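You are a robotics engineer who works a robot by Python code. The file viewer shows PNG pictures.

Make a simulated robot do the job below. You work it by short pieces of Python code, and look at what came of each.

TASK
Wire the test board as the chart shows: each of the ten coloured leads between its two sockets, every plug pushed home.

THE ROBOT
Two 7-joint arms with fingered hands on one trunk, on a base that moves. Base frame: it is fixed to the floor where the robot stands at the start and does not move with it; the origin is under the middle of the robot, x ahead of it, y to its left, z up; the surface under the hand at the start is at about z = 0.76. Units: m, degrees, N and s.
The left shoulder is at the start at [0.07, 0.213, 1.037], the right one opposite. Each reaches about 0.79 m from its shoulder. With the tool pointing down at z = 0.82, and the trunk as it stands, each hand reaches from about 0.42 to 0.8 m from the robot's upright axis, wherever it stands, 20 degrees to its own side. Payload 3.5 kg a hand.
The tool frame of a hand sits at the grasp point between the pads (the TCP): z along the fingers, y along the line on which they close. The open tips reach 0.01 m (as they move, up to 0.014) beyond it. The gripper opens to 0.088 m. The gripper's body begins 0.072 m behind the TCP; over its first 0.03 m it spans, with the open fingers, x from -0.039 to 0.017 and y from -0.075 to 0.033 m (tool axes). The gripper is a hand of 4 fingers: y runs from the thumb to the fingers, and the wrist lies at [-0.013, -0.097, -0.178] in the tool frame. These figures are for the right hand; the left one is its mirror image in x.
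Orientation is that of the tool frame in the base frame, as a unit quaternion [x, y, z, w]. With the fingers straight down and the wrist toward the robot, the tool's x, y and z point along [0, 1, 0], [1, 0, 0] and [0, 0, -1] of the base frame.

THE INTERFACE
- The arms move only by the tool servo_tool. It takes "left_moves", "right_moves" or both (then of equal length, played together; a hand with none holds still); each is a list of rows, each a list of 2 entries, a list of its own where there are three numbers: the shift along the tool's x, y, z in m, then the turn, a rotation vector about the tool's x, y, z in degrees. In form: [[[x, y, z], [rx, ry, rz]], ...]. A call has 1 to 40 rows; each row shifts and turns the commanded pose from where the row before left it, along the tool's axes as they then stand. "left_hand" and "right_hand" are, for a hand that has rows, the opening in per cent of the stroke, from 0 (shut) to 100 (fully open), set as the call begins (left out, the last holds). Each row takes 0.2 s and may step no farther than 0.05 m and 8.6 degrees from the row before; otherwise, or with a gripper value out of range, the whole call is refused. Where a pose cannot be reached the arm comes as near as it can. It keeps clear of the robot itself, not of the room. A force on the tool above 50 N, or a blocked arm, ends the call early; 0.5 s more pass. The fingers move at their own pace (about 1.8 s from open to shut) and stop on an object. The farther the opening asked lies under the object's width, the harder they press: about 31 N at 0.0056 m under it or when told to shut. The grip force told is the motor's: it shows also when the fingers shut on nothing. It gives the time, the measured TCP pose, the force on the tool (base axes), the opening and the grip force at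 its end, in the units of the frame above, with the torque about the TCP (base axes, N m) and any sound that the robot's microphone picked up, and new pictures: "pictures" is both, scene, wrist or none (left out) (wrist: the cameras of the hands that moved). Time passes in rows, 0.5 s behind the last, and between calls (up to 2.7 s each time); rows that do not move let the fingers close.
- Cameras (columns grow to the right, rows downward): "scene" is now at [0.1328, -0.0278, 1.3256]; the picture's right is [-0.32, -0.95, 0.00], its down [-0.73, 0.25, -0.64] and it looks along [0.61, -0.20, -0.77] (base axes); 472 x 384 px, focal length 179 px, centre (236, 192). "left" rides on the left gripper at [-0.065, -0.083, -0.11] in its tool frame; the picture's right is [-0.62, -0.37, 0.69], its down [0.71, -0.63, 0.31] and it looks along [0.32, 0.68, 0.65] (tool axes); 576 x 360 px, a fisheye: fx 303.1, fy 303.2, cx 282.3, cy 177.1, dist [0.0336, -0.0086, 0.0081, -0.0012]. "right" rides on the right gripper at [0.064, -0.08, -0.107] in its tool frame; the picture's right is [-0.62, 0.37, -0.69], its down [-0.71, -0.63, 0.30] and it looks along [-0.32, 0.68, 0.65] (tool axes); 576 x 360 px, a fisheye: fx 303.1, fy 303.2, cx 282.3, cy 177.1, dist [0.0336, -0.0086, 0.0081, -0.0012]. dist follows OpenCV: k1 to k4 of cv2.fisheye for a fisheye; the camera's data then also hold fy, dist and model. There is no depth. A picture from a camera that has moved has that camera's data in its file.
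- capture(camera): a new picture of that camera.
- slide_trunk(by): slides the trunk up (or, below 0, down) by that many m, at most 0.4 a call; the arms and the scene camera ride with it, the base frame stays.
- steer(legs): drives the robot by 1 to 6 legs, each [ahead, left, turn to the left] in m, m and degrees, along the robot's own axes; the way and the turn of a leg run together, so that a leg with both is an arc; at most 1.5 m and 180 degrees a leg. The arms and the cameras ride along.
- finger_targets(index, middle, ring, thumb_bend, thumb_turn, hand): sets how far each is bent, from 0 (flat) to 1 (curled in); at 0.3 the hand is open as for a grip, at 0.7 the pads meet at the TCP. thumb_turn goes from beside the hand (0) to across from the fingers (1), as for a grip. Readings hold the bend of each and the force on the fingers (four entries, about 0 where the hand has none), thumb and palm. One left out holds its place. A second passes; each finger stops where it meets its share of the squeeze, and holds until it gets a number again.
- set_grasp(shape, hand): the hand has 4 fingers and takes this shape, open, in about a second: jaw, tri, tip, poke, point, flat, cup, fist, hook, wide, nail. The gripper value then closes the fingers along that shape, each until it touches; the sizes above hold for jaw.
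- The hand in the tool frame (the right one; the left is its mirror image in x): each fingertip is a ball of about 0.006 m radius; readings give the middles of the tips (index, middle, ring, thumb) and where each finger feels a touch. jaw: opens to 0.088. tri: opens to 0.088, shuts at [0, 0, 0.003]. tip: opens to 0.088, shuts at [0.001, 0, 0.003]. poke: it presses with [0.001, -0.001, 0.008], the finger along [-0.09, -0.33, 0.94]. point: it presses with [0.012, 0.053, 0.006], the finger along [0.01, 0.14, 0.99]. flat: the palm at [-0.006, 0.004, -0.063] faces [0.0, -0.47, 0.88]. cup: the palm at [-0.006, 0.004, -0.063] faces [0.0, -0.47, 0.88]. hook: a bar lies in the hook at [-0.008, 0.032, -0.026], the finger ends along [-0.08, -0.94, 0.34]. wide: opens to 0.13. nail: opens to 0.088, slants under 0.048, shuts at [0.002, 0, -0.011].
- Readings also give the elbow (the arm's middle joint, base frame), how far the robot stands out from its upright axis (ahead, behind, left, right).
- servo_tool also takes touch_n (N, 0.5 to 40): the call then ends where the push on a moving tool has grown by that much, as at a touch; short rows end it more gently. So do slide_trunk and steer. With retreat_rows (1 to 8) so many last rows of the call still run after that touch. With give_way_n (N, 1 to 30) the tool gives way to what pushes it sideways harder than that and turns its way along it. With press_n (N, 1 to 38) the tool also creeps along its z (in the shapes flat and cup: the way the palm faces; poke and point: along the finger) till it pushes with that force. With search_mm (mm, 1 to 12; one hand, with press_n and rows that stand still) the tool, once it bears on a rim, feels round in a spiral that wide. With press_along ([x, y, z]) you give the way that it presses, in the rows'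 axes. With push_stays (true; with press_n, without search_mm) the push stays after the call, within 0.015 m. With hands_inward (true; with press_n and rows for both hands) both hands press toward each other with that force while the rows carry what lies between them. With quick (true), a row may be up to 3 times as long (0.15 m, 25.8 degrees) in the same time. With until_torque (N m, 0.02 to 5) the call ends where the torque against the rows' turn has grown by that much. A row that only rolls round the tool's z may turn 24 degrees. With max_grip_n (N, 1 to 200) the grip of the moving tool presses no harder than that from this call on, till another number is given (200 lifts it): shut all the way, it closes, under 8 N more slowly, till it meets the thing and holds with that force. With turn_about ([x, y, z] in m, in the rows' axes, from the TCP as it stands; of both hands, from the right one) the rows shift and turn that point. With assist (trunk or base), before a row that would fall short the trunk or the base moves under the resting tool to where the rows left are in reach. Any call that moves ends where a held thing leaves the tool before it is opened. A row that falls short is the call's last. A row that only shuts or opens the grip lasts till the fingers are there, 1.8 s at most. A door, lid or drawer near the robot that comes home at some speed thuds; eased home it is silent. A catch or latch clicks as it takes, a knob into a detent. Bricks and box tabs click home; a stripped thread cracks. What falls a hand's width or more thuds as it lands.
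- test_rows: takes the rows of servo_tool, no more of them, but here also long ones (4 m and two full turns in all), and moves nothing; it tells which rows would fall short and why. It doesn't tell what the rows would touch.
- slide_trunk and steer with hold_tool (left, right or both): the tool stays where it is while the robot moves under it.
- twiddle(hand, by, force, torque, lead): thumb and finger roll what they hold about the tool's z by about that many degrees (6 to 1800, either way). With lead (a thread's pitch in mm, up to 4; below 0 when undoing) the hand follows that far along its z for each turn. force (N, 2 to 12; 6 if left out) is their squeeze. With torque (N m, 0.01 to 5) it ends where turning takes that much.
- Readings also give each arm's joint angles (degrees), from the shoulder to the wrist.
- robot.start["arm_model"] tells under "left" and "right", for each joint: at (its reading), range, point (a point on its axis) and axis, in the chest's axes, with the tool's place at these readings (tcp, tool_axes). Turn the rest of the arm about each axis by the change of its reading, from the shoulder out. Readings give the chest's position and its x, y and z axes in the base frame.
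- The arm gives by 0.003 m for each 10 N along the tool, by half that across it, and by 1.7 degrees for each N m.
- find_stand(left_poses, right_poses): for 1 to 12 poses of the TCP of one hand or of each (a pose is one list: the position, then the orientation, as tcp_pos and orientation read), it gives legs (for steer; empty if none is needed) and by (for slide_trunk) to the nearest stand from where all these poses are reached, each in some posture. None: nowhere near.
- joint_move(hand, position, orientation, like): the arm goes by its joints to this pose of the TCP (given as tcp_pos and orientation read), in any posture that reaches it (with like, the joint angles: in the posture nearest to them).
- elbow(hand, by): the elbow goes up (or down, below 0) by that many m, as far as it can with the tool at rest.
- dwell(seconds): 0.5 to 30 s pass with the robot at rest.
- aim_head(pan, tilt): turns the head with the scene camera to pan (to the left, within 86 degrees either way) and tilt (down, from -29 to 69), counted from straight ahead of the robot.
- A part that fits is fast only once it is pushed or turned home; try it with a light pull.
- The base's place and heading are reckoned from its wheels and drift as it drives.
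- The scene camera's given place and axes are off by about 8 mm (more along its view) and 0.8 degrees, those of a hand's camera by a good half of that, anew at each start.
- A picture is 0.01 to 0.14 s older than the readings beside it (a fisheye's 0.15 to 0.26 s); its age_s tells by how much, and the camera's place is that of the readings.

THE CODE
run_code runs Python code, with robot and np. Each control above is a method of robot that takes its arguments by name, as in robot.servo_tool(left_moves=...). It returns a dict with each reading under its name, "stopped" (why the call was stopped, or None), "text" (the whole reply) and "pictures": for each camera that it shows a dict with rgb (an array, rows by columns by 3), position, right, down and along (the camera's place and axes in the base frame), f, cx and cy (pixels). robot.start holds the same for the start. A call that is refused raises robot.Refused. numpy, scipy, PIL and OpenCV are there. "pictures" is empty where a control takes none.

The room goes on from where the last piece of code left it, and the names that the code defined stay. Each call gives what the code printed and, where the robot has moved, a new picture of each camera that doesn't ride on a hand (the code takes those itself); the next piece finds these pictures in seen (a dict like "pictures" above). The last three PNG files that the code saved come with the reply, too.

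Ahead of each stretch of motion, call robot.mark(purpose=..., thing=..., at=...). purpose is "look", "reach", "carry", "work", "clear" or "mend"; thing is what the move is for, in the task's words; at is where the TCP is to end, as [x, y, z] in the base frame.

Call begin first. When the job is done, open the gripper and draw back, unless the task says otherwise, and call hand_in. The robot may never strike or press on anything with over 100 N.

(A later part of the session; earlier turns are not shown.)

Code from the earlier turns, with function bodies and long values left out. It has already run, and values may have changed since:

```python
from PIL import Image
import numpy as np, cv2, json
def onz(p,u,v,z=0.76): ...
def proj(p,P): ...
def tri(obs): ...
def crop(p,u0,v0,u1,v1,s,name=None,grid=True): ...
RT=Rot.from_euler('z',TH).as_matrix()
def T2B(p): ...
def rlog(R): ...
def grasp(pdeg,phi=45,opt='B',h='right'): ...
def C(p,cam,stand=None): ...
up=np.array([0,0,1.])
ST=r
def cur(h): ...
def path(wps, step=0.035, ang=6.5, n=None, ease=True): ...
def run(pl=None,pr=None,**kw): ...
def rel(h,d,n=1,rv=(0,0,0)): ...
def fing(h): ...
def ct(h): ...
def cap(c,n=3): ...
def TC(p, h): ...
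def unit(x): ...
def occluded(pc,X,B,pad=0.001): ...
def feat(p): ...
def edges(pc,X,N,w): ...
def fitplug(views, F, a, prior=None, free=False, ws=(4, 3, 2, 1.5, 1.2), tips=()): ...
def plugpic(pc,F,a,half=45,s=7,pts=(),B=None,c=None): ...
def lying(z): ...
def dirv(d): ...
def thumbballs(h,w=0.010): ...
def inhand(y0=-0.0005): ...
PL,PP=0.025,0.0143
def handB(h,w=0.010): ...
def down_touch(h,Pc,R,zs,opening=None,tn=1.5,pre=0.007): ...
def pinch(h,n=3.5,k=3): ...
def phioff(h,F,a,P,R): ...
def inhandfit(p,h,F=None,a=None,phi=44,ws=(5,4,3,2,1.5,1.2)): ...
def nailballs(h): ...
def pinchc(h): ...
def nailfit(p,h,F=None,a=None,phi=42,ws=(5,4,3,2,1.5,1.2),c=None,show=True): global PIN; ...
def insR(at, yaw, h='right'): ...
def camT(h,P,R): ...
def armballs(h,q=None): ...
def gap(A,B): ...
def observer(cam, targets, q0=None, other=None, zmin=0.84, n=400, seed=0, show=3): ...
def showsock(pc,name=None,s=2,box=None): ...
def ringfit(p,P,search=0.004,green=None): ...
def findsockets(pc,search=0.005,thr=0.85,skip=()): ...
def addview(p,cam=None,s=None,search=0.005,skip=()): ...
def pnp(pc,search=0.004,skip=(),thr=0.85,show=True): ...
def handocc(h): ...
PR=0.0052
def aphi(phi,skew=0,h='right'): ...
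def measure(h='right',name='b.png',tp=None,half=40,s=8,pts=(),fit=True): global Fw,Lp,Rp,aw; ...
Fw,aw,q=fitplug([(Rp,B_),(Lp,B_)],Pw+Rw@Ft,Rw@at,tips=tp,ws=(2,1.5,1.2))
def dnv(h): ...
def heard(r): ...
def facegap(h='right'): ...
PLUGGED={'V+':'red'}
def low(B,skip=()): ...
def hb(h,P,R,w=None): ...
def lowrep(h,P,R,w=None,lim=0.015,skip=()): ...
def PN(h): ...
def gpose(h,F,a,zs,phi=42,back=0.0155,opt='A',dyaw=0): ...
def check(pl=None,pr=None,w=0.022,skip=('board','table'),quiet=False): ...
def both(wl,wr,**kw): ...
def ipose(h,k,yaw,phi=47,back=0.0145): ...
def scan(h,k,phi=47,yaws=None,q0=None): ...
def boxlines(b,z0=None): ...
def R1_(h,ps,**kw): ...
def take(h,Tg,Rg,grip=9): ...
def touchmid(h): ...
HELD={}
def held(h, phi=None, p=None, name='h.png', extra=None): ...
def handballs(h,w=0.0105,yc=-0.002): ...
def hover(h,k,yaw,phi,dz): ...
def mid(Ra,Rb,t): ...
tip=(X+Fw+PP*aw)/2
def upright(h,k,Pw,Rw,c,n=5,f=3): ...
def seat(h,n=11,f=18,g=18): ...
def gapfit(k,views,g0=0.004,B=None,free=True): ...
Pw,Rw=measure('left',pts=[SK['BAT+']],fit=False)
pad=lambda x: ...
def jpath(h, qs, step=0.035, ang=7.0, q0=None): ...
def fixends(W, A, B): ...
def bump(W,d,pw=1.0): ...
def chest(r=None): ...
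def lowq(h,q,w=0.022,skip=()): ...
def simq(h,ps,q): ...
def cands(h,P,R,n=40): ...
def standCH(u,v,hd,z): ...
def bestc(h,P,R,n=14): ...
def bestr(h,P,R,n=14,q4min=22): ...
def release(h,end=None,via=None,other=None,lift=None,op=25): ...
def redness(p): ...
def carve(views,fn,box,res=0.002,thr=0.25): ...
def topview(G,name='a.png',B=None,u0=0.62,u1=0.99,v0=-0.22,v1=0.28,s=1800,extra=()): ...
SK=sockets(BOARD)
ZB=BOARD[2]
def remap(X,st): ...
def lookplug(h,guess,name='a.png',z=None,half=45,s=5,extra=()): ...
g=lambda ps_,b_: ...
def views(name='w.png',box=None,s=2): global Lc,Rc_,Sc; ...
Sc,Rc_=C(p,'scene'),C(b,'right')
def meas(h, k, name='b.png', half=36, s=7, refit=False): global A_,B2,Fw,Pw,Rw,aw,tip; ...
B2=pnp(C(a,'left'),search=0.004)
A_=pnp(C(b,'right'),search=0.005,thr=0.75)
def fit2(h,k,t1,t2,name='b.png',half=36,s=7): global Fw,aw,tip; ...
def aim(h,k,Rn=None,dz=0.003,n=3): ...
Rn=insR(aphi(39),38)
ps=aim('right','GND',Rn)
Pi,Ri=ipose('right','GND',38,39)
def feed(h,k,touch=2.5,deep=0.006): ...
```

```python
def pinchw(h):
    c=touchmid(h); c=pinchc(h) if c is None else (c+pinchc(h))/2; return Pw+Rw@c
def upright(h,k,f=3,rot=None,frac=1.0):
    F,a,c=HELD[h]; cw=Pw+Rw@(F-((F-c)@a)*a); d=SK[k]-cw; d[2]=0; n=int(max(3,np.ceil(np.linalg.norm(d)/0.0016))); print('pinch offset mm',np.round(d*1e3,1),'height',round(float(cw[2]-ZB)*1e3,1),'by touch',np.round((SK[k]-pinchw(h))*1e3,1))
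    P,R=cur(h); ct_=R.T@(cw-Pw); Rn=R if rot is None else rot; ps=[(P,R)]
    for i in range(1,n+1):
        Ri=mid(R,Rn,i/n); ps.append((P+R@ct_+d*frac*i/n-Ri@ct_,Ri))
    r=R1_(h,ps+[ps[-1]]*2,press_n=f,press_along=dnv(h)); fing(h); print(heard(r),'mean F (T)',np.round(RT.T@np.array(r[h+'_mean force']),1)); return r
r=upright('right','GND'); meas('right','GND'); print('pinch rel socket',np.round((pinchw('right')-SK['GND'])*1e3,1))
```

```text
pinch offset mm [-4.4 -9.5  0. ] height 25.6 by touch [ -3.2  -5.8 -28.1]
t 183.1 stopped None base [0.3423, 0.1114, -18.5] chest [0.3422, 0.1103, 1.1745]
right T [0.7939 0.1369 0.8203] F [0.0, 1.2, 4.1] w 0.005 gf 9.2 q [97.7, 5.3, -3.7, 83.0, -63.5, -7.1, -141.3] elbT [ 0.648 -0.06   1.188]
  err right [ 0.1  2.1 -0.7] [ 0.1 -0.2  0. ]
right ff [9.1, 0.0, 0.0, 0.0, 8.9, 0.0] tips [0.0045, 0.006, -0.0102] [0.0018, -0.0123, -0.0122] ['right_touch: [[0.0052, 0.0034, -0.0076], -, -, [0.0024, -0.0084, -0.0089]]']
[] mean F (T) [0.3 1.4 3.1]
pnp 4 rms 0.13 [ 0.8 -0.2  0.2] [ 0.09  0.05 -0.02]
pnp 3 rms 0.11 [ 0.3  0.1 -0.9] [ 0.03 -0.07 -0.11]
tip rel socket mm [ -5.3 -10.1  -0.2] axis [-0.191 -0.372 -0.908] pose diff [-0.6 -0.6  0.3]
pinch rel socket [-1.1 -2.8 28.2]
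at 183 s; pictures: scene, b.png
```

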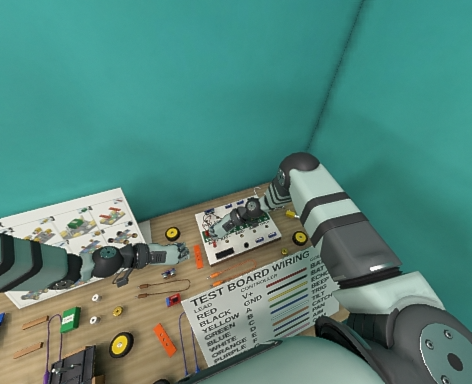

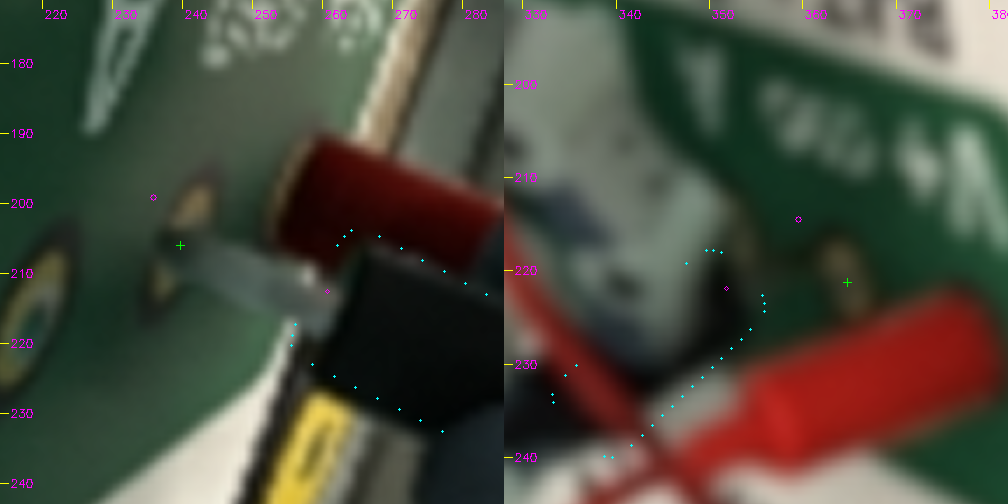

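```python
def bright(p,gm=0.55):
    x=dict(p); x['rgb']=np.clip((p['rgb']/255.)**gm*255,0,255); return x
def look2(h,k,n=8,hf=(30,16),name='b.png',X=None):
    global A_,B2
    o='left' if h=='right' else 'right'; A_=pnp(C(cap(h,n),h),search=0.004,thr=0.8); B2=pnp(C(cap(o,n),o),search=0.004,thr=0.8); ims=[]
    for p,f in ((A_,hf[0]),(B2,hf[1])):
        c=np.round(proj(p,SK[k]+0.008*up)); im=crop(bright(p),c[0]-f,c[1]-f,c[0]+f,c[1]+f,300/f).astype(float); lo,hi=np.percentile(im,[1,90]); im=np.clip((im-lo)/(hi-lo)*230,0,255).astype(np.uint8)
        for Y in [SK[k]]+([] if X is None else [X]):
            uv=(proj(p,Y)-c+f)*300/f; cv2.drawMarker(im,(int(uv[0]),int(uv[1])),(255,0,0),cv2.MARKER_CROSS,7,1)
        ims.append(im[:599])
    Image.fromarray(np.hstack(ims)).save(name)
look2('right','GND')
```

```text
pnp 4 rms 0.09 [ 0.8 -0.2  0.2] [ 0.09  0.04 -0.02]
pnp 4 rms 0.15 [ 0.9  0.8 -0.5] [ 0.09 -0.15 -0.08]
at 183 s; pictures: b.png
```

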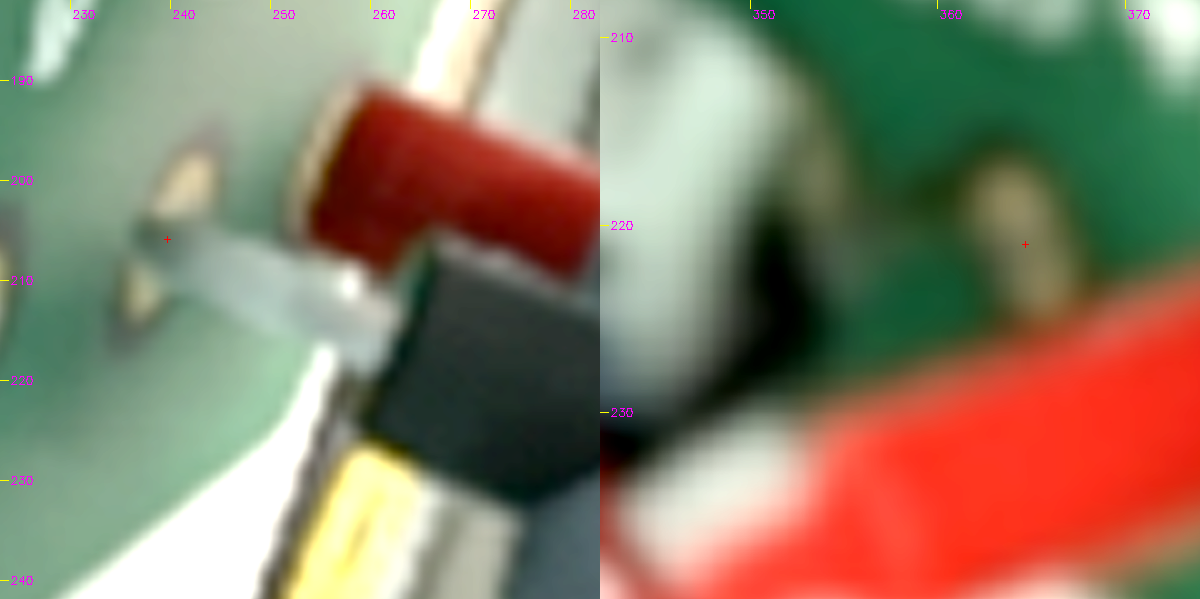

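```python
print((onz(A_,236.4,205.2,ZB+0.0002)-SK['GND'])*1e3, (onz(B2,361.2,217.7,ZB+0.0002)-SK['GND'])*1e3, A_['position']-SK['GND'])
F,a,c=HELD['right']; HELD['right']=(F,a,(pinchc('right')+touchmid('right'))/2)
meas('right','GND'); fit2('right','GND',(236.4,205.2),(361.2,217.7))
print(ST['right_fingertips'], touchmid('right'))
```

```text
[-1.78688149 -7.10846002  0.2       ] [-2.36325478 -6.39861309  0.2       ] [-0.04388034 -0.14878799  0.04122041]
pnp 4 rms 0.09 [ 0.8 -0.2  0.2] [ 0.09  0.04 -0.02]
pnp 3 rms 0.11 [ 0.3  0.1 -0.9] [ 0.03 -0.07 -0.1 ]
tip rel socket mm [ -5.4 -10.1  -0.2] axis [-0.191 -0.373 -0.908] pose diff [-0.7 -0.6  0.4]
tri [-2.  -7.3  0.1] [array([-0.2, -0.5]), array([-0.1,  0.2])] fit tip [-1.7 -8.4 -0.6] axis [-0.03  -0.26  -0.965] phi 28.3 skew -10.6 along 14.2 [(19, 15)]
[[0.0045, 0.006, -0.0102], [-0.0078, -0.0028, -0.0494], [-0.0214, -0.0041, -0.0545], [0.0018, -0.0123, -0.0122]] [ 0.0038  -0.0025  -0.00825]
at 183 s; pictures: b.png
```

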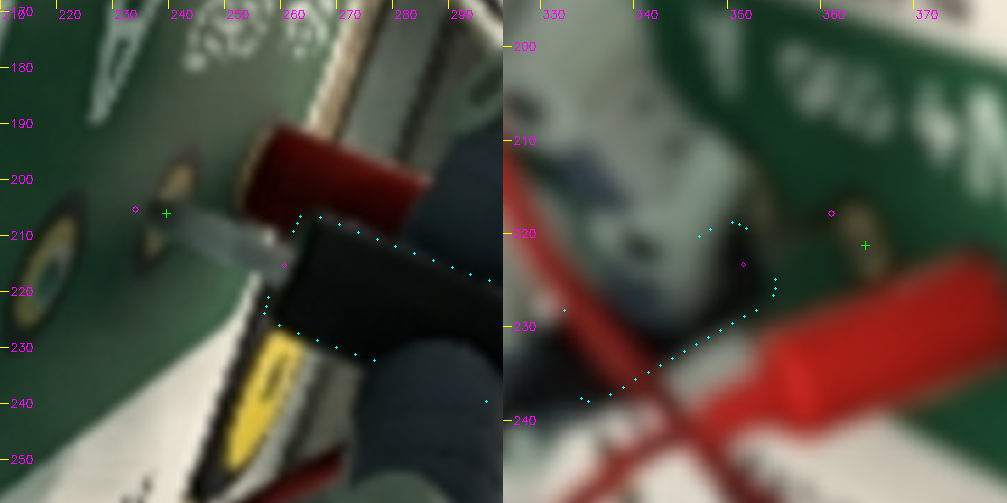

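```python
robot.mark(purpose='mend',thing='black lead, first plug into GND',at=list(T2B(cur('right')[0]+np.array([0.002,0.007,0.003]))))
P,R=cur('right'); ps=[(P+np.array([0,0,0.0035]),R),(P+np.array([0.001,0.004,0.004]),R),(P+np.array([0.002,0.0075,0.004]),R),(P+np.array([0.002,0.0075,0.004]),R)]
r=run(pr=ps); fing('right'); meas('right','GND'); look2('right','GND',name='a.png')
```

```text
t 184.0 stopped None base [0.3423, 0.1114, -18.5] chest [0.3425, 0.11, 1.1745]
right T [0.7942 0.1413 0.8229] F [-0.9, -0.5, -0.8] w 0.0049 gf 8.5 q [98.3, 4.5, -3.4, 83.4, -63.0, -6.6, -140.8] elbT [ 0.65  -0.056  1.188]
  err right [-1.7 -3.1 -1.4] [0.  0.1 0.1]
right ff [8.7, 0.0, 0.1, 0.0, 8.5, 0.0] tips [0.0045, 0.006, -0.0102] [0.0018, -0.0123, -0.0122] ['right_touch: [[0.0049, 0.003, -0.0077], -, -, [0.0031, -0.008, -0.0088]]']
pnp 4 rms 0.10 [ 0.3  0.5 -1.2] [ 0.11 -0.05 -0.04]
pnp 3 rms 0.06 [ 0.1 -0.  -1.1] [ 0.02 -0.07 -0.11]
tip rel socket mm [-1.1 -4.3  1.9] axis [-0.033 -0.263 -0.964] pose diff [-0.4 -0.8  0.2]
pnp 4 rms 0.11 [ 0.3  0.5 -1.2] [ 0.12 -0.03 -0.04]
pnp 4 rms 0.15 [ 0.9  0.6 -0.7] [ 0.09 -0.15 -0.07]
at 184 s; pictures: scene, b.png, a.png
```

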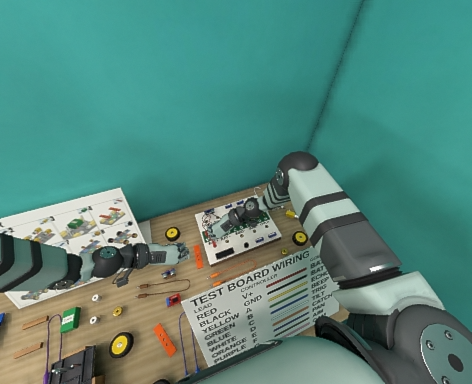

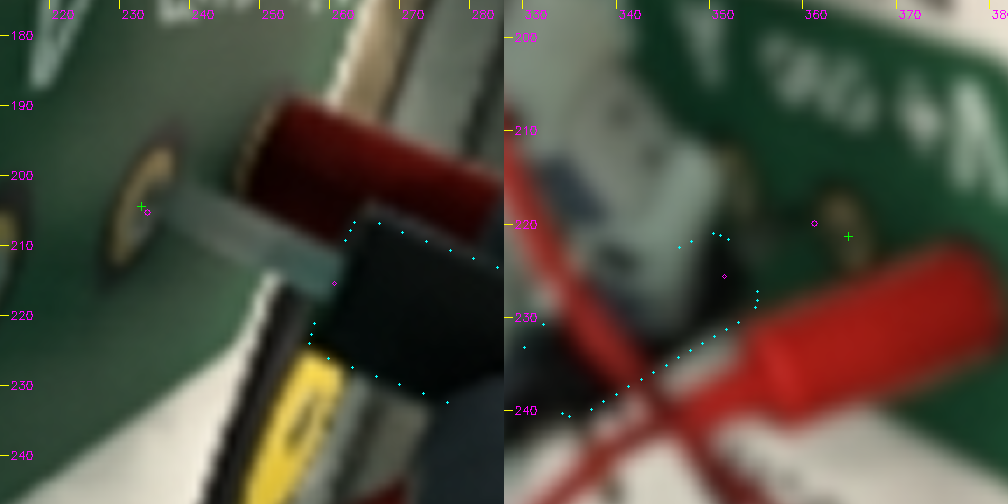

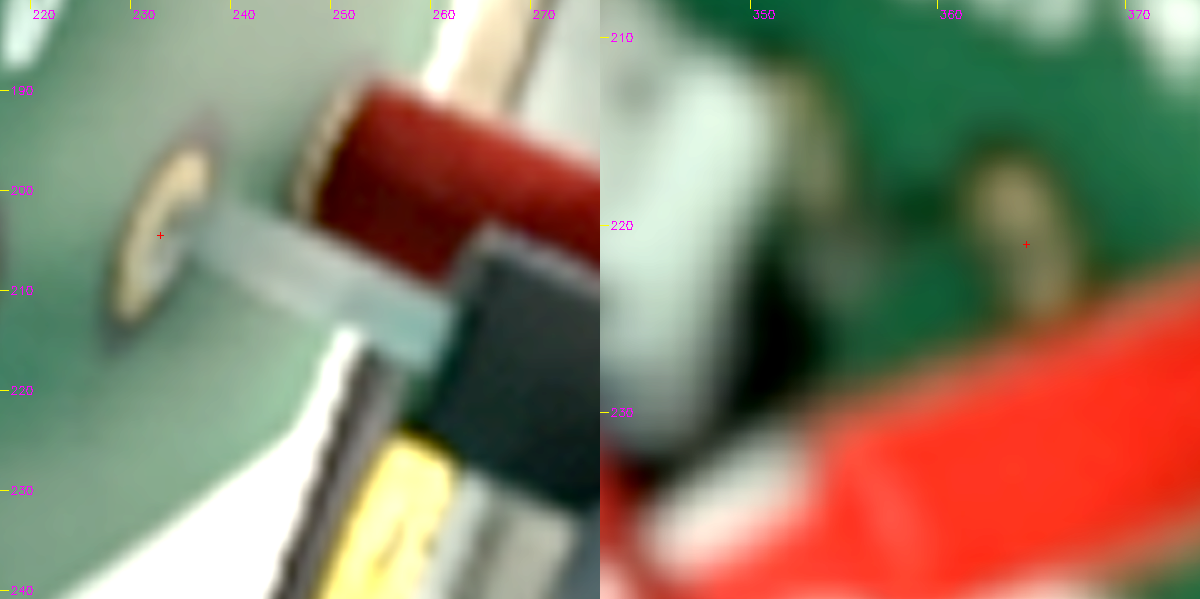

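```python
for t2 in ((360,219.3),(360.7,219.0),(359.3,219.6)):
    X,e=tri([(A_,235.0,203.8),(B2,*t2)]); print(np.round((X-SK['GND'])*1e3,1),e)
fit2('right','GND',(235.0,203.8),(360.0,219.3))
```

```text
[-2.  -4.9  2.5] [array([0.2, 0.6]), array([ 0.1, -0.3])]
[-2.1 -4.3  2.2] [array([-0., -0.]), array([-0.,  0.])]
[-1.9 -5.5  2.9] [array([0.4, 1.1]), array([ 0.3, -0.5])]
tri [-2.  -4.9  2.5] [array([0.2, 0.6]), array([ 0.1, -0.3])] fit tip [-2.3 -5.2  2.4] axis [-0.108 -0.33  -0.938] phi 22.2 skew -11.0 along 14.7 [(17, 15)]
at 184 s; pictures: b.png
```

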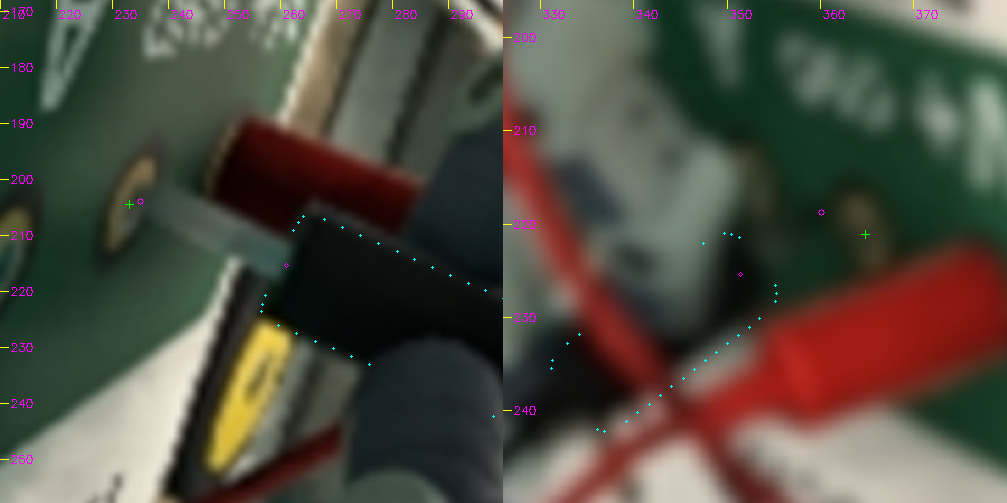

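```python
def feed(h,k,touch=2.5,deep=0.006,bias=0.0005):
    P,R=cur(h); S=SK[k]; ctr=tip-0.00165*aw; d=unit(0.1*aw-0.9*up); hgt=min(max(ctr[2]-0.00165-S[2],0.0015),0.003)
    lean=np.r_[-aw[:2],0]; t0=S+0.00165*up+d*(hgt/d[2])+bias*lean/max(np.linalg.norm(lean),0.25); P0=P+t0-ctr
    ps=path([(P,R),(P0,R)],step=0.004,ease=False)+[(P0,R)]*2+[(P0+d*0.001*(i+1),R) for i in range(int((hgt+deep)/0.001))]
    r=R1_(h,ps,touch_n=touch); print('tip rel socket mm',np.round((tip+cur(h)[0]-P-S)*1e3,1),'F',r[h+'_contact_force']); fing(h)
tip=SK['GND']+np.array([-2.1,-4.6,2.3])*1e-3
robot.mark(purpose='work',thing='black lead, first plug into GND',at=list(T2B(Pi)))
feed('right','GND'); meas('right','GND'); look2('right','GND',name='b.png',X=tip)
```

```text
t 186.3 stopped stopped in row 9 (right hand): the force on the tool changed by as much as was asked; the commanded pose now lies on the row's line, as far along as the tool got base [0.3423, 0.1115, -18.5] chest [0.3425, 0.1099, 1.1745]
right T [0.798  0.1481 0.8213] F [-0.1, -0.8, 0.9] w 0.0049 gf 8.8 q [97.7, 4.0, -2.8, 82.3, -62.5, -6.5, -140.0] elbT [ 0.65  -0.052  1.184]
  err right [1.8 2.5 6.4] [-0.  0. -0.]
tip rel socket mm [1.7 2.2 0.7] F [-0.1, -0.8, 0.9]
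right ff [8.6, 0.0, 0.1, 0.0, 8.5, 0.1] tips [0.0045, 0.006, -0.0102] [0.0018, -0.0123, -0.0122] ['right_touch: [[0.0054, 0.0029, -0.0078], -, -, [0.0033, -0.0082, -0.0085]]']
pnp 3 rms 0.09 [-0.5 -0.6  0.2] [ 0.12 -0.02 -0.01]
pnp 3 rms 0.06 [ 0.1 -0.2 -0.7] [-0.04 -0.06 -0.11]
tip rel socket mm [0.8 2.4 0.1] axis [-0.109 -0.329 -0.938] pose diff [-1.  -0.1 -0.5]
pnp 3 rms 0.08 [-0.4 -0.5  0.2] [ 0.13 -0.03 -0.01]
pnp 4 rms 0.15 [ 0.7  0.4 -0.3] [ 0.03 -0.12 -0.09]
at 186 s; pictures: scene, b.png
```

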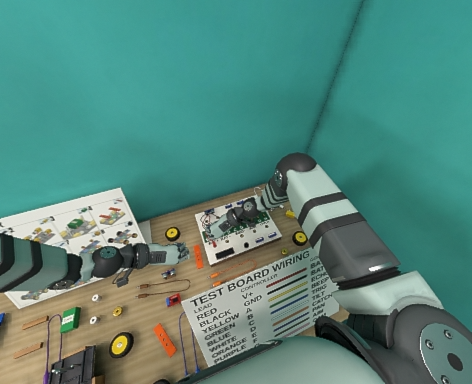

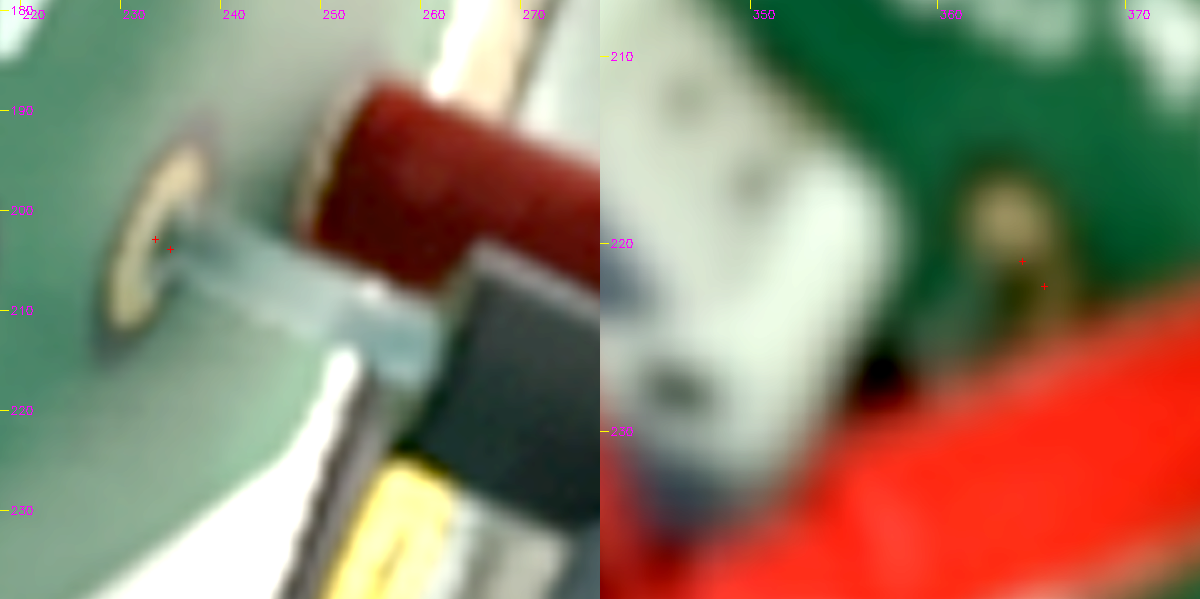

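```python
r=upright('right','GND'); meas('right','GND'); print('pinch rel socket',np.round((pinchw('right')-SK['GND'])*1e3,1)); look2('right','GND',name='b.png')
```

```text
pinch offset mm [ -4.  -11.9   0. ] height 27.1 by touch [ -2.6  -8.7 -28.1]
t 188.7 stopped None base [0.3423, 0.1115, -18.5] chest [0.3431, 0.1106, 1.1742]
right T [0.7923 0.1367 0.8184] F [0.8, 3.1, 2.1] w 0.005 gf 9.0 q [97.2, 5.2, -3.7, 82.6, -63.6, -7.0, -141.1] elbT [ 0.65  -0.055  1.184]
  err right [-1.7  0.5 -2.9] [ 0.2  0.1 -0.2]
right ff [10.3, 0.0, 0.1, 0.0, 7.5, 0.0] tips [0.0044, 0.0071, -0.0104] [0.002, -0.0121, -0.0125] ['right_touch: [[0.0071, 0.0033, -0.0065], -, -, [0.0024, -0.0081, -0.0105]]']
[] mean F (T) [-1.1  2.9  2.3]
pnp 4 rms 0.06 [0.1 0.  1. ] [ 0.1  -0.09 -0.03]
pnp 2 rms 0.07 [ 0.  -0.1 -1.5] [-0.01 -0.05 -0.13]
tip rel socket mm [-3.5 -7.9 -2.7] axis [-0.111 -0.328 -0.938] pose diff [ 0.4  0.9 -0.4]
pinch rel socket [-2.3 -1.6 25.4]
pnp 4 rms 0.06 [ 0.1 -0.   1. ] [ 0.09 -0.09 -0.03]
pnp 3 rms 0.19 [ 0.5  0.5 -0.8] [ 0.04 -0.08 -0.1 ]
at 189 s; pictures: scene, b.png
```

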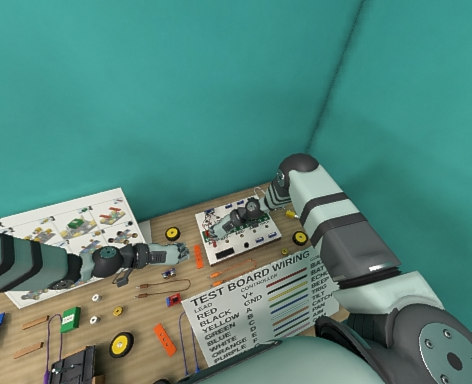

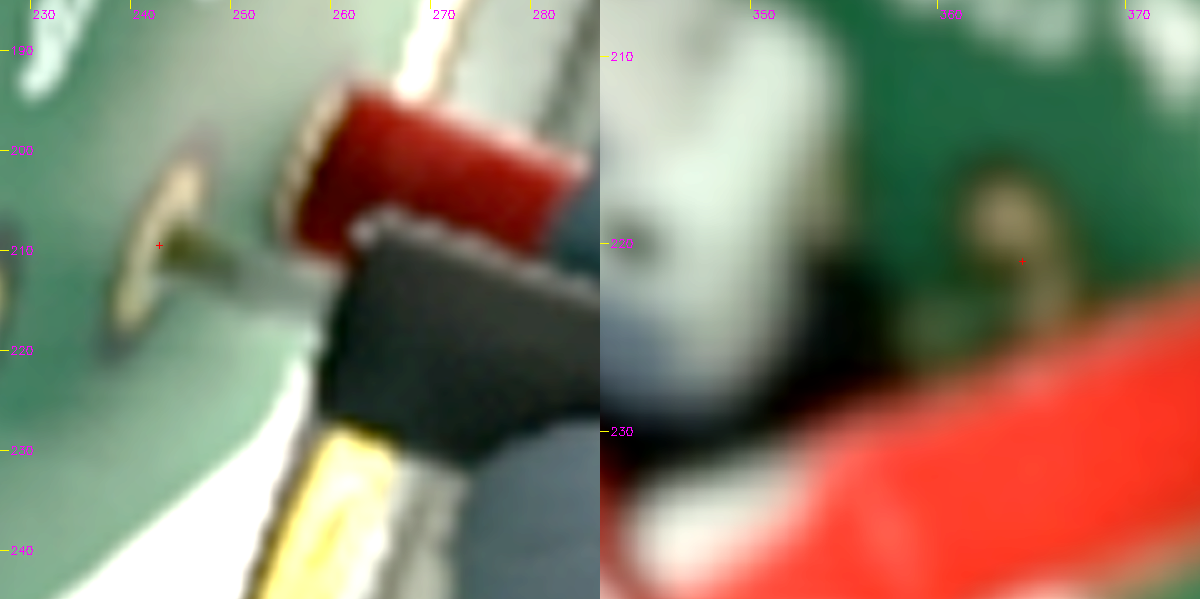

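```python
def seat(h,d=(0,0,0),n=13,f=20,g=20,rot=None):
    P0,R0_=cur(h); ps=rel(h,d,2)
    if rot is not None:
        c=PN(h); ps=[(P0+R0_@c+np.array(d)*min(1,(i+1)/2)-mid(R0_,rot,(i+1)/5)@c,mid(R0_,rot,(i+1)/5)) for i in range(5)]
    ps+=[ps[-1]]*(n-len(ps)); r=R1_(h,ps,**{h+'_hand':0},max_grip_n=g,press_n=f,press_along=dnv(h)); fing(h)
    print(heard(r),'moved mm',np.round((cur(h)[0]-P0)*1e3,1),'F (T)',np.round(RT.T@np.array(r[h+'_contact_force']),1)); return r
r=seat('right',[0.0008,0.0017,0]); meas('right','GND'); print('pinch rel socket',np.round((pinchw('right')-SK['GND'])*1e3,1)); look2('right','GND',name='b.png',n=3,hf=(36,25))
```

```text
t 192.1 stopped None base [0.3423, 0.1115, -18.5] chest [0.3411, 0.1113, 1.1743]
right T [0.7936 0.1371 0.8036] F [-3.3, -2.3, 17.0] w 0.0051 gf 20.2 q [94.0, 5.5, -3.1, 79.0, -63.5, -7.1, -141.0] elbT [ 0.647 -0.058  1.165]
  err right [  0.5  -1.3 -14.8] [-0.1 -0.2  0.1]
right ff [21.3, 0.0, 0.1, 0.0, 22.9, 0.0] tips [0.0029, 0.0069, -0.0097] [-0.0016, -0.0115, -0.0125] ['right_touch: [[0.0022, 0.0039, -0.0073], -, -, [-0.0017, -0.007, -0.0091]]']
[] moved mm [  1.3   0.4 -14.8] F (T) [-2.5 -3.1 17. ]
pnp 3 rms 0.20 [ 1.5 -0.   0.7] [-0.19  0.05  0.02]
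pnp 3 rms 0.08 [-0.5  0.1 -1.2] [-0.01 -0.02 -0.09]
tip rel socket mm [ -2.2  -7.7 -15.3] axis [-0.106 -0.323 -0.94 ] pose diff [0.2 0.6 1.9]
pinch rel socket [ 0.5  0.5 15.3]
pnp 3 rms 0.19 [ 1.5 -0.   0.7] [-0.18  0.04  0.02]
pnp 3 rms 0.11 [-0.5  0.3 -1.3] [ 0.02 -0.03 -0.1 ]
at 192 s; pictures: scene, b.png
```

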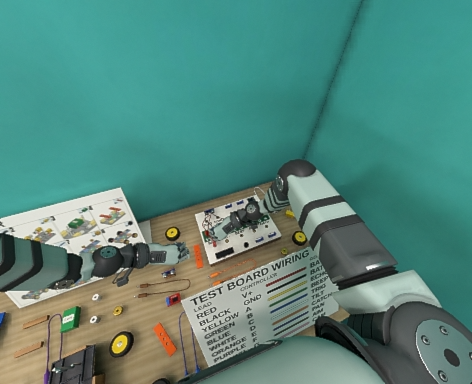

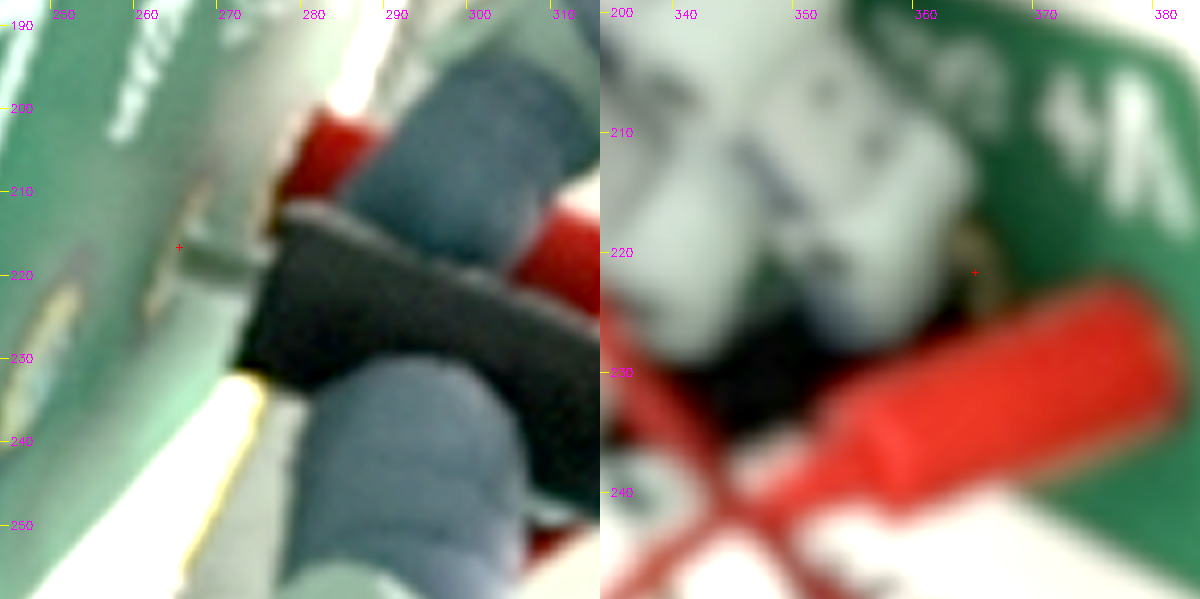

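```python
r=seat('right',[-0.0007,-0.0009,0],n=9,f=23,g=30,rot=insR(aphi(45),38)); meas('right','GND'); print('pinch rel socket',np.round((pinchw('right')-SK['GND'])*1e3,1)); look2('right','GND',name='b.png',n=3,hf=(36,25))
```

```text
t 194.1 stopped None base [0.3423, 0.1115, -18.5] chest [0.3408, 0.1111, 1.1747]
right T [0.7947 0.1358 0.7981] F [-1.5, -0.8, 22.2] w 0.0038 gf 29.3 q [95.0, 3.9, -3.3, 77.6, -60.6, -10.1, -135.2] elbT [ 0.65  -0.051  1.172]
  err right [ 2.2  0.  -4.5] [ 0.3 -0.5  0. ]
right ff [30.9, 0.1, 0.1, 0.1, 32.2, 0.0] tips [0.0029, 0.0069, -0.0097] [-0.0016, -0.0115, -0.0125] ['right_touch: [[0.0015, 0.0046, -0.0055], -, -, [-0.0009, -0.0073, -0.0091]]']
['heard: snap'] moved mm [ 1.1 -1.3 -5.5] F (T) [-1.2 -1.2 22.2]
pnp 4 rms 0.13 [ 0.6 -0.9  0.3] [-0.04 -0.02  0.02]
pnp 3 rms 0.06 [-0.3  0.1 -1.4] [-0.   -0.02 -0.08]
tip rel socket mm [ -4.6 -10.2 -20.8] axis [-0.176 -0.379 -0.909] pose diff [-1.5  0.8  0.4]
pinch rel socket [0.5 0.1 8.7]
pnp 4 rms 0.12 [ 0.6 -0.9  0.3] [-0.04 -0.03  0.02]
pnp 4 rms 0.07 [-0.4  0.3 -1.4] [ 0.02 -0.   -0.1 ]
at 194 s; pictures: scene, b.png
```

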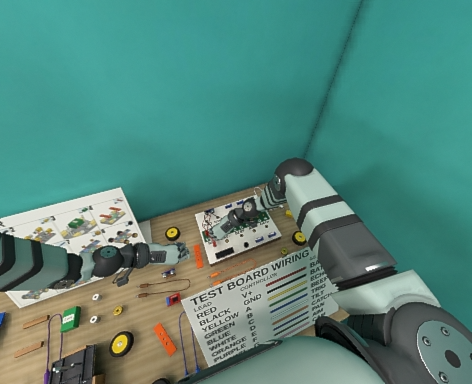

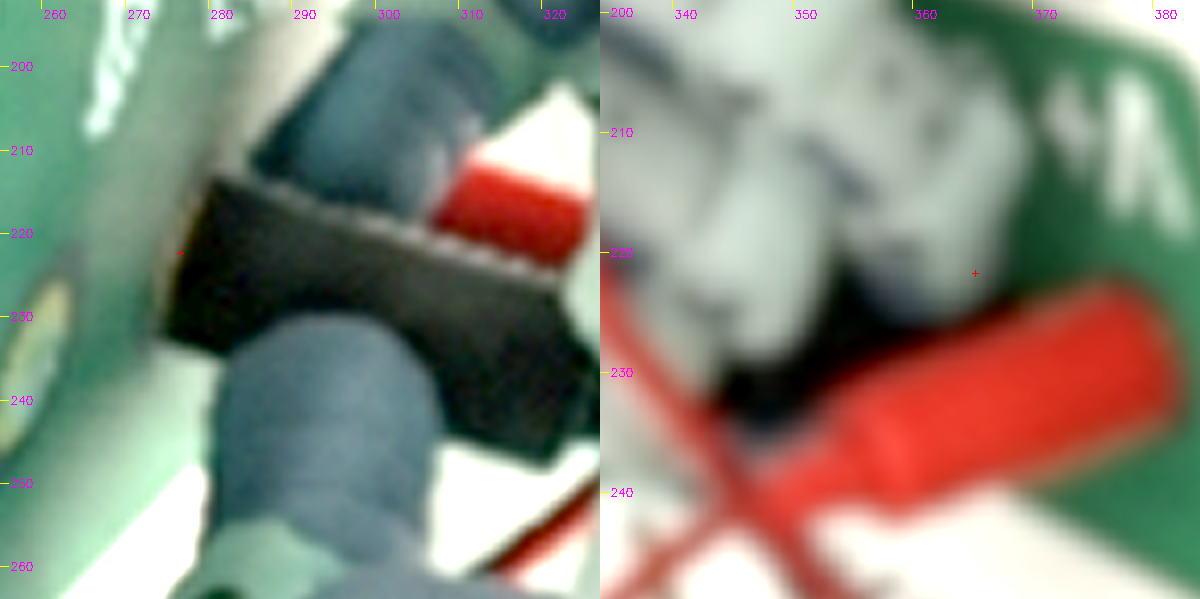

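```python
PLUGGED['GND']='black'
P,R=cur('right'); Re=insR(aphi(45),28)
ps=release('right',end=(np.array([0.76,-0.12,0.905]),Re),via=[(P-0.03*R[:,2]+0.035*up,R),(np.array([0.755,0.05,0.885]),mid(R,Re,0.4))])
check(pr=ps,skip=('board','table','GND'))
r=run(pr=ps,right_hand=25); fing('right'); views(box=(170,170,310,270))
```

```text
t 195.0 stopped None base [0.3424, 0.1115, -18.5] chest [0.3428, 0.1106, 1.1749]
right T [0.7934 0.1357 0.7991] F [-0.5, 1.9, 3.8] w 0.0027 gf 29.6 q [95.7, 3.7, -3.6, 78.8, -60.5, -9.8, -135.6] elbT [ 0.65  -0.051  1.177]
  err right [-1.3 -0.1 -8.3] [0.1 0.3 0.2]
right ff [27.7, 0.0, 0.1, 0.1, 27.5, 0.1] tips [0.0024, 0.0072, -0.0086] [-0.0018, -0.011, -0.0124] ['right_touch: [[0.0021, 0.0038, -0.0064], -, -, [-0.0009, -0.007, -0.0088]]']
right 19 rows; near: {'V+': 0.008, 'BAT+': 0.002} end q [ 114.   33.  -25.   83.  -76.  -31. -136.] 
arm gap 0.111
t 201.3 stopped None base [0.3423, 0.1115, -18.5] chest [0.3428, 0.1098, 1.1754]
right T [ 0.7606 -0.1198  0.9068] F [0.9, -0.3, 0.7] w 0.0218 gf 0.1 q [118.1, 35.4, -21.3, 87.4, -67.9, -34.7, -140.6] elbT [ 0.566 -0.208  1.259]
  err right [0.6 0.2 1.8] [-0.4  0.3 -0.1]
right ff [0.0, 0.0, 0.0, 0.0, 0.1, 0.0] tips [0.0022, 0.0179, -0.0101] [0.0015, -0.0182, -0.0106] []
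at 201 s; pictures: scene, w.png
```

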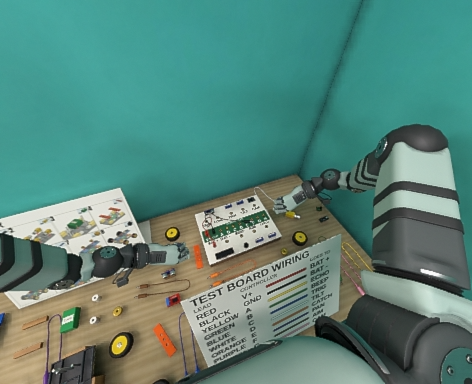

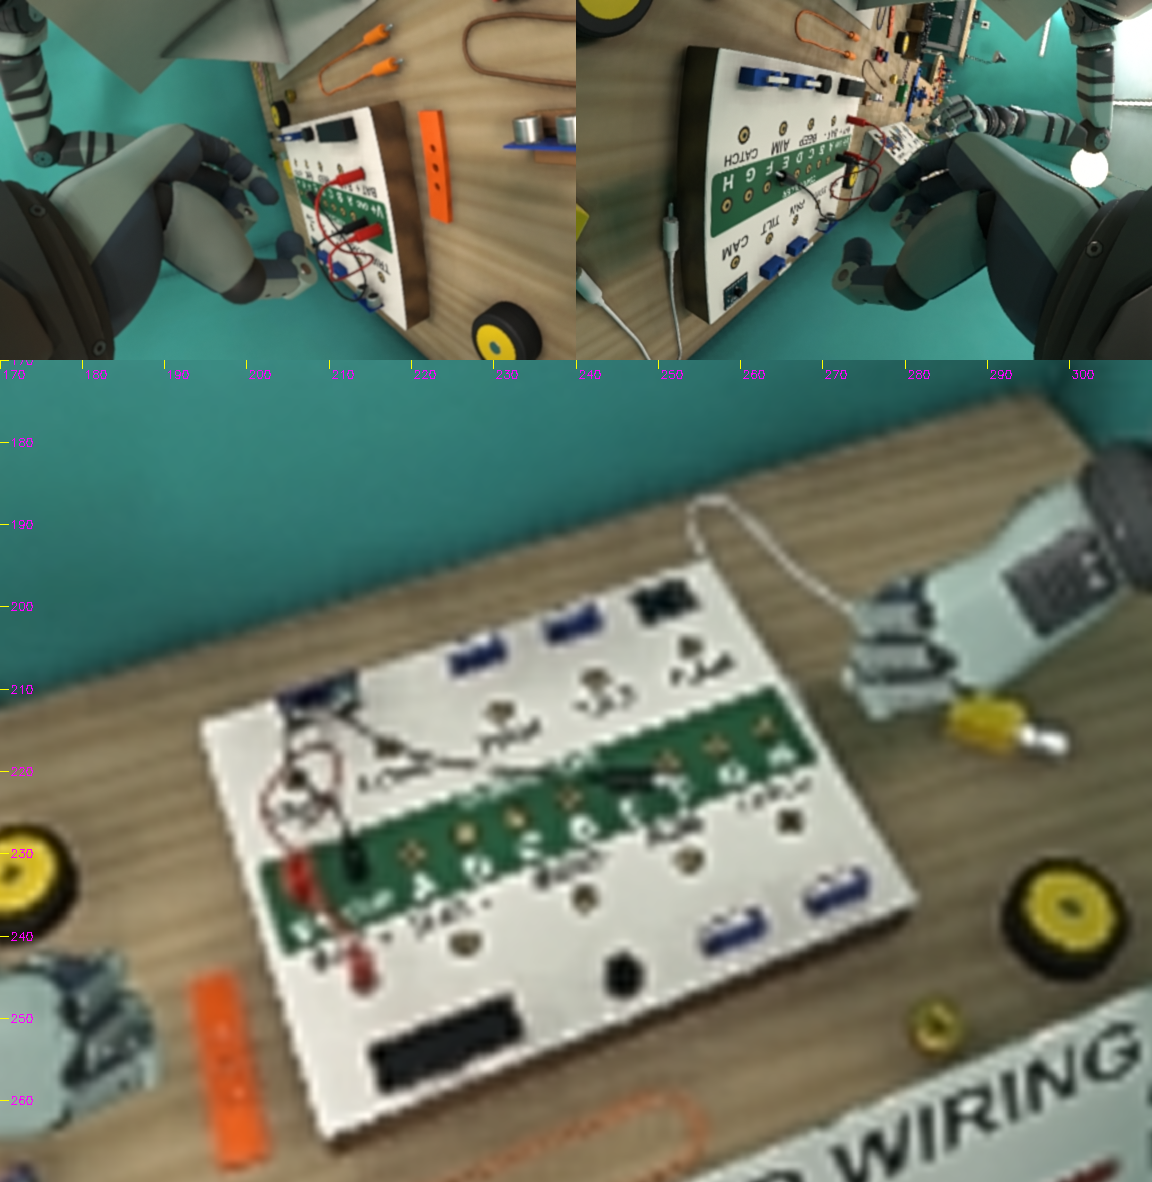

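```python
Rp=pnp(Rc_); Sp=pnp(Sc); ZP=ZB+PR
X0=onz(Sp,246,220.8,ZP); X1=onz(Sp,236,220.0,ZB+0.003); a0=unit(np.r_[(X0-X1)[:2],0]); print(X0,a0)
F2,a2,q=fitplug([(Rp,None),(Sp,None)],X0+0.0125*a0,a0,prior=lambda F,a:[(F[2]-ZP)/0.0007,a[2]/0.05],ws=(3,2,1.5,1.2)); print(F2,np.degrees(np.arctan2(a2[1],a2[0])),a2,q)
Image.fromarray(np.hstack([plugpic(Rp,F2,a2,25,10),plugpic(Sp,F2,a2,12.5,20)])).save('a.png')
Tg,Rg=gpose('left',F2,a2,ZB,33); Hv=Tg+0.04*up; print(Tg,lowrep('left',Tg,Rg,0.022,lim=0.03))
P,R=cur('left'); gl=lambda ps_,b_:grasp(ps_,b_,'A','left')
pl=path([(P,R),(np.array([0.73,0.17,0.925]),gl(175,-22)),(np.array([0.76,0.06,0.905]),gl(220,8)),(Hv+np.array([0,0.004,0.015]),Rg),(Hv,Rg)],step=0.03,ang=7); check(pl=pl); print(np.round(np.degrees(rlog(R.T@gl(143,-45))),1))
```

```text
pnp 13 rms 0.12 [ 1.  -1.8  0.6] [-0.01  0.06 -0.1 ]
pnp 9 rms 0.15 [-0.1  0.   0. ] [-0.01 -0.03 -0.07]
[ 0.78696764 -0.01079326  0.8011192 ] [-0.4734098 -0.8808423  0.       ]
[ 0.78044086 -0.02290596  0.80222638] -114.99641992090314 [-0.42246096 -0.90611826 -0.02182728] [(26, 25), (35, 29)]
[ 0.78709578 -0.01336515  0.79186335] {'board': (-0.001, 17)}
left 20 rows; near: {} end q [ 95. -12.  39.  73.   1.  10.  -7.] 
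arm gap 0.117
[-0.2 -0.4  1.4]
at 201 s; pictures: a.png
```

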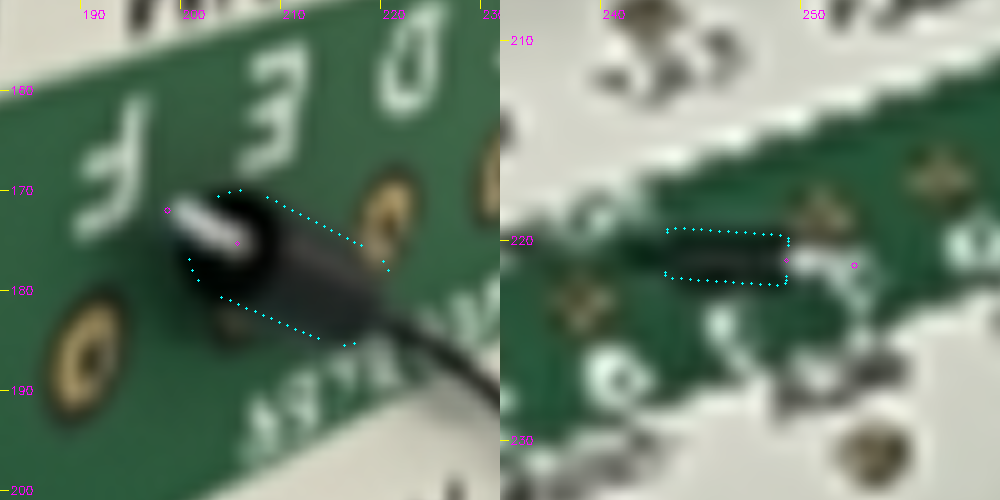

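```python
robot.mark(purpose='reach',thing='black lead, second plug',at=list(T2B(Tg)))
r=run(pl=pl+[pl[-1]])
def relook(h,F,a,z,others=(),name='a.png',zs=0.0007):
    ph=cap(h); pc=pnp(C(ph,h),search=0.003); P,R=cur(h); t=TC(ph,h); B_=handocc(h)
    Rw=np.column_stack([pc['right'],pc['down'],pc['along']])@np.column_stack([t['right'],t['down'],t['along']]).T; Pw=pc['position']-Rw@t['position']
    F,a,q=fitplug([(pc,B_)]+[(o,None) for o in others],F,a,prior=lambda F,a:[(F[2]-z)/zs,a[2]/0.05],ws=(5,4,3,2,1.5,1.2)); print(np.round(F,4),'yaw %.1f'%np.degrees(np.arctan2(a[1],a[0])),'az %.2f'%a[2],q,'pose diff',np.round((Pw-P)*1e3,1))
    Image.fromarray(np.hstack([pc['rgb'],plugpic(pc,F,a,45,4,B=B_)])).save(name); return F,a,Pw-P
F2,a2,dP=relook('left',F2,a2,ZP,[Rp])
```

```text
t 206.3 stopped None base [0.3423, 0.1115, -18.5] chest [0.3422, 0.1079, 1.174]
left T [ 0.7878 -0.0122  0.8298] F [0.3, -0.1, -0.4] w 0.022 gf 0.0 q [96.1, -11.5, 38.3, 74.6, 0.4, 10.8, -6.5] elbT [0.659 0.32  1.183]
  err left [ 0.7  1.1 -2.1] [ 0.3 -0.1  0. ]
pnp 7 rms 0.09 [ 0.5 -0.2 -1.3] [-0.07 -0.06 -0.06]
[ 0.7804 -0.0234  0.8024] yaw -114.7 az -0.03 [(10, 10), (26, 24)] pose diff [-0.9  0.6  0.8]
at 206 s; pictures: scene, a.png
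```

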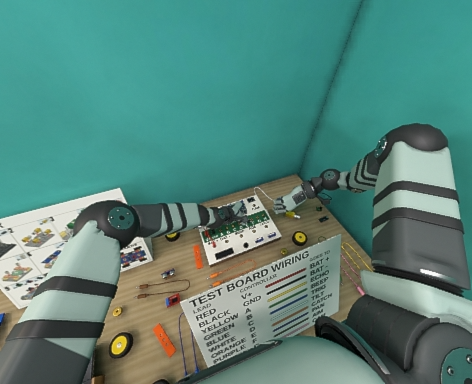

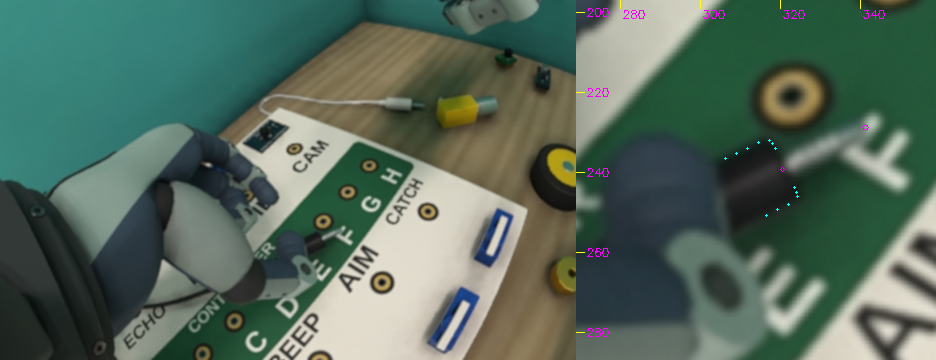

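```python
def held(h,phi=None,p=None,name='h.png',tipuv=None,show=True):
    p=p or cap(h); t=np.array(ST[h+'_fingertips']); ln=unit(t[0]-t[3]); c=touchmid(h); c=pinchc(h) if c is None else (c+pinchc(h))/2
    if phi is None: F,a=HELD[h][:2]
    else: a=aphi(phi,0,h); a=unit(a-(a@ln)*ln); F=c+0.016*a
    b=nailballs(h); b[:,1]+=c[1]+0.004; pc=TC(p,h); pc['rgb']=bright(p,0.7)['rgb']
    pr=lambda F,a:[((F-((F-c)@a)*a)-c)@ln/0.0003,(a@ln)/0.03]
    F,a,q=fitplug([(pc,b)],F,a,pr,ws=(5,4,3,2,1.5,1.2),tips=[(pc,*tipuv)] if tipuv else ())
    f=F-c; n=unit(np.cross(ln,a)); n=n*np.sign(n[2]); HELD[h]=(F,a,c)
    if show: print('phi %.1f skew %.1f off %.1f along %.1f'%(np.degrees(np.arctan2(a[2],abs(a[0]))),np.degrees(np.arcsin(a[1])),f@n*1e3,f@a*1e3),q)
    im=plugpic(pc,F,a,50,4.5,B=b,c=proj(pc,c+0.009*a))
    if name: Image.fromarray(im).save(name)
    return im
Tg,Rg=gpose('left',F2,a2,ZB+0.0005,33,back=0.017)
take('left',Tg,Rg,grip=11); held('left',33);
```

```text
t 209.2 stopped stopped in row 11 (left hand): the force on the tool changed by as much as was asked; the commanded pose now lies on the row's line, as far along as the tool got base [0.3423, 0.1115, -18.5] chest [0.3422, 0.108, 1.174]
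left T [ 0.7873 -0.0136  0.7924] F [0.1, 0.4, 0.7] w 0.0219 gf 0.1 q [89.4, -13.1, 35.7, 68.0, -2.3, 10.2, -8.5] elbT [0.655 0.312 1.148]
  err left [-0.3 -1.2  8. ] [-0.   0.1 -0.2]
touch z of pinch 0.8027
left ff [0.2, 0.0, 0.1, 0.1, 0.3, 0.0] tips [-0.0017, 0.0174, -0.0105] [-0.0024, -0.0168, -0.012] ['left_touch: [-, -, -, [0.0016, -0.0199, -0.0055]]']
t 210.7 stopped None base [0.3423, 0.1115, -18.5] chest [0.3421, 0.1081, 1.174]
left T [ 0.7884 -0.0144  0.7924] F [0.5, 1.0, 2.7] w 0.0076 gf 4.9 q [89.3, -13.1, 35.6, 67.9, -2.4, 10.3, -8.5] elbT [0.654 0.31  1.147]
  err left [ 1.1 -0.7  0. ] [-0.1 -0.1  0. ]
left ff [5.4, 0.0, 0.0, 0.0, 6.2, 0.0] tips [-0.0036, 0.0081, -0.0117] [-0.0027, -0.0128, -0.0123] ['left_touch: [[-0.0026, 0.0058, -0.0096], -, -, [-0.0008, -0.0097, -0.0101]]']
phi 31.8 skew -2.0 off -0.2 along 17.0 [(23, 23)]
at 211 s; pictures: scene, h.png
```

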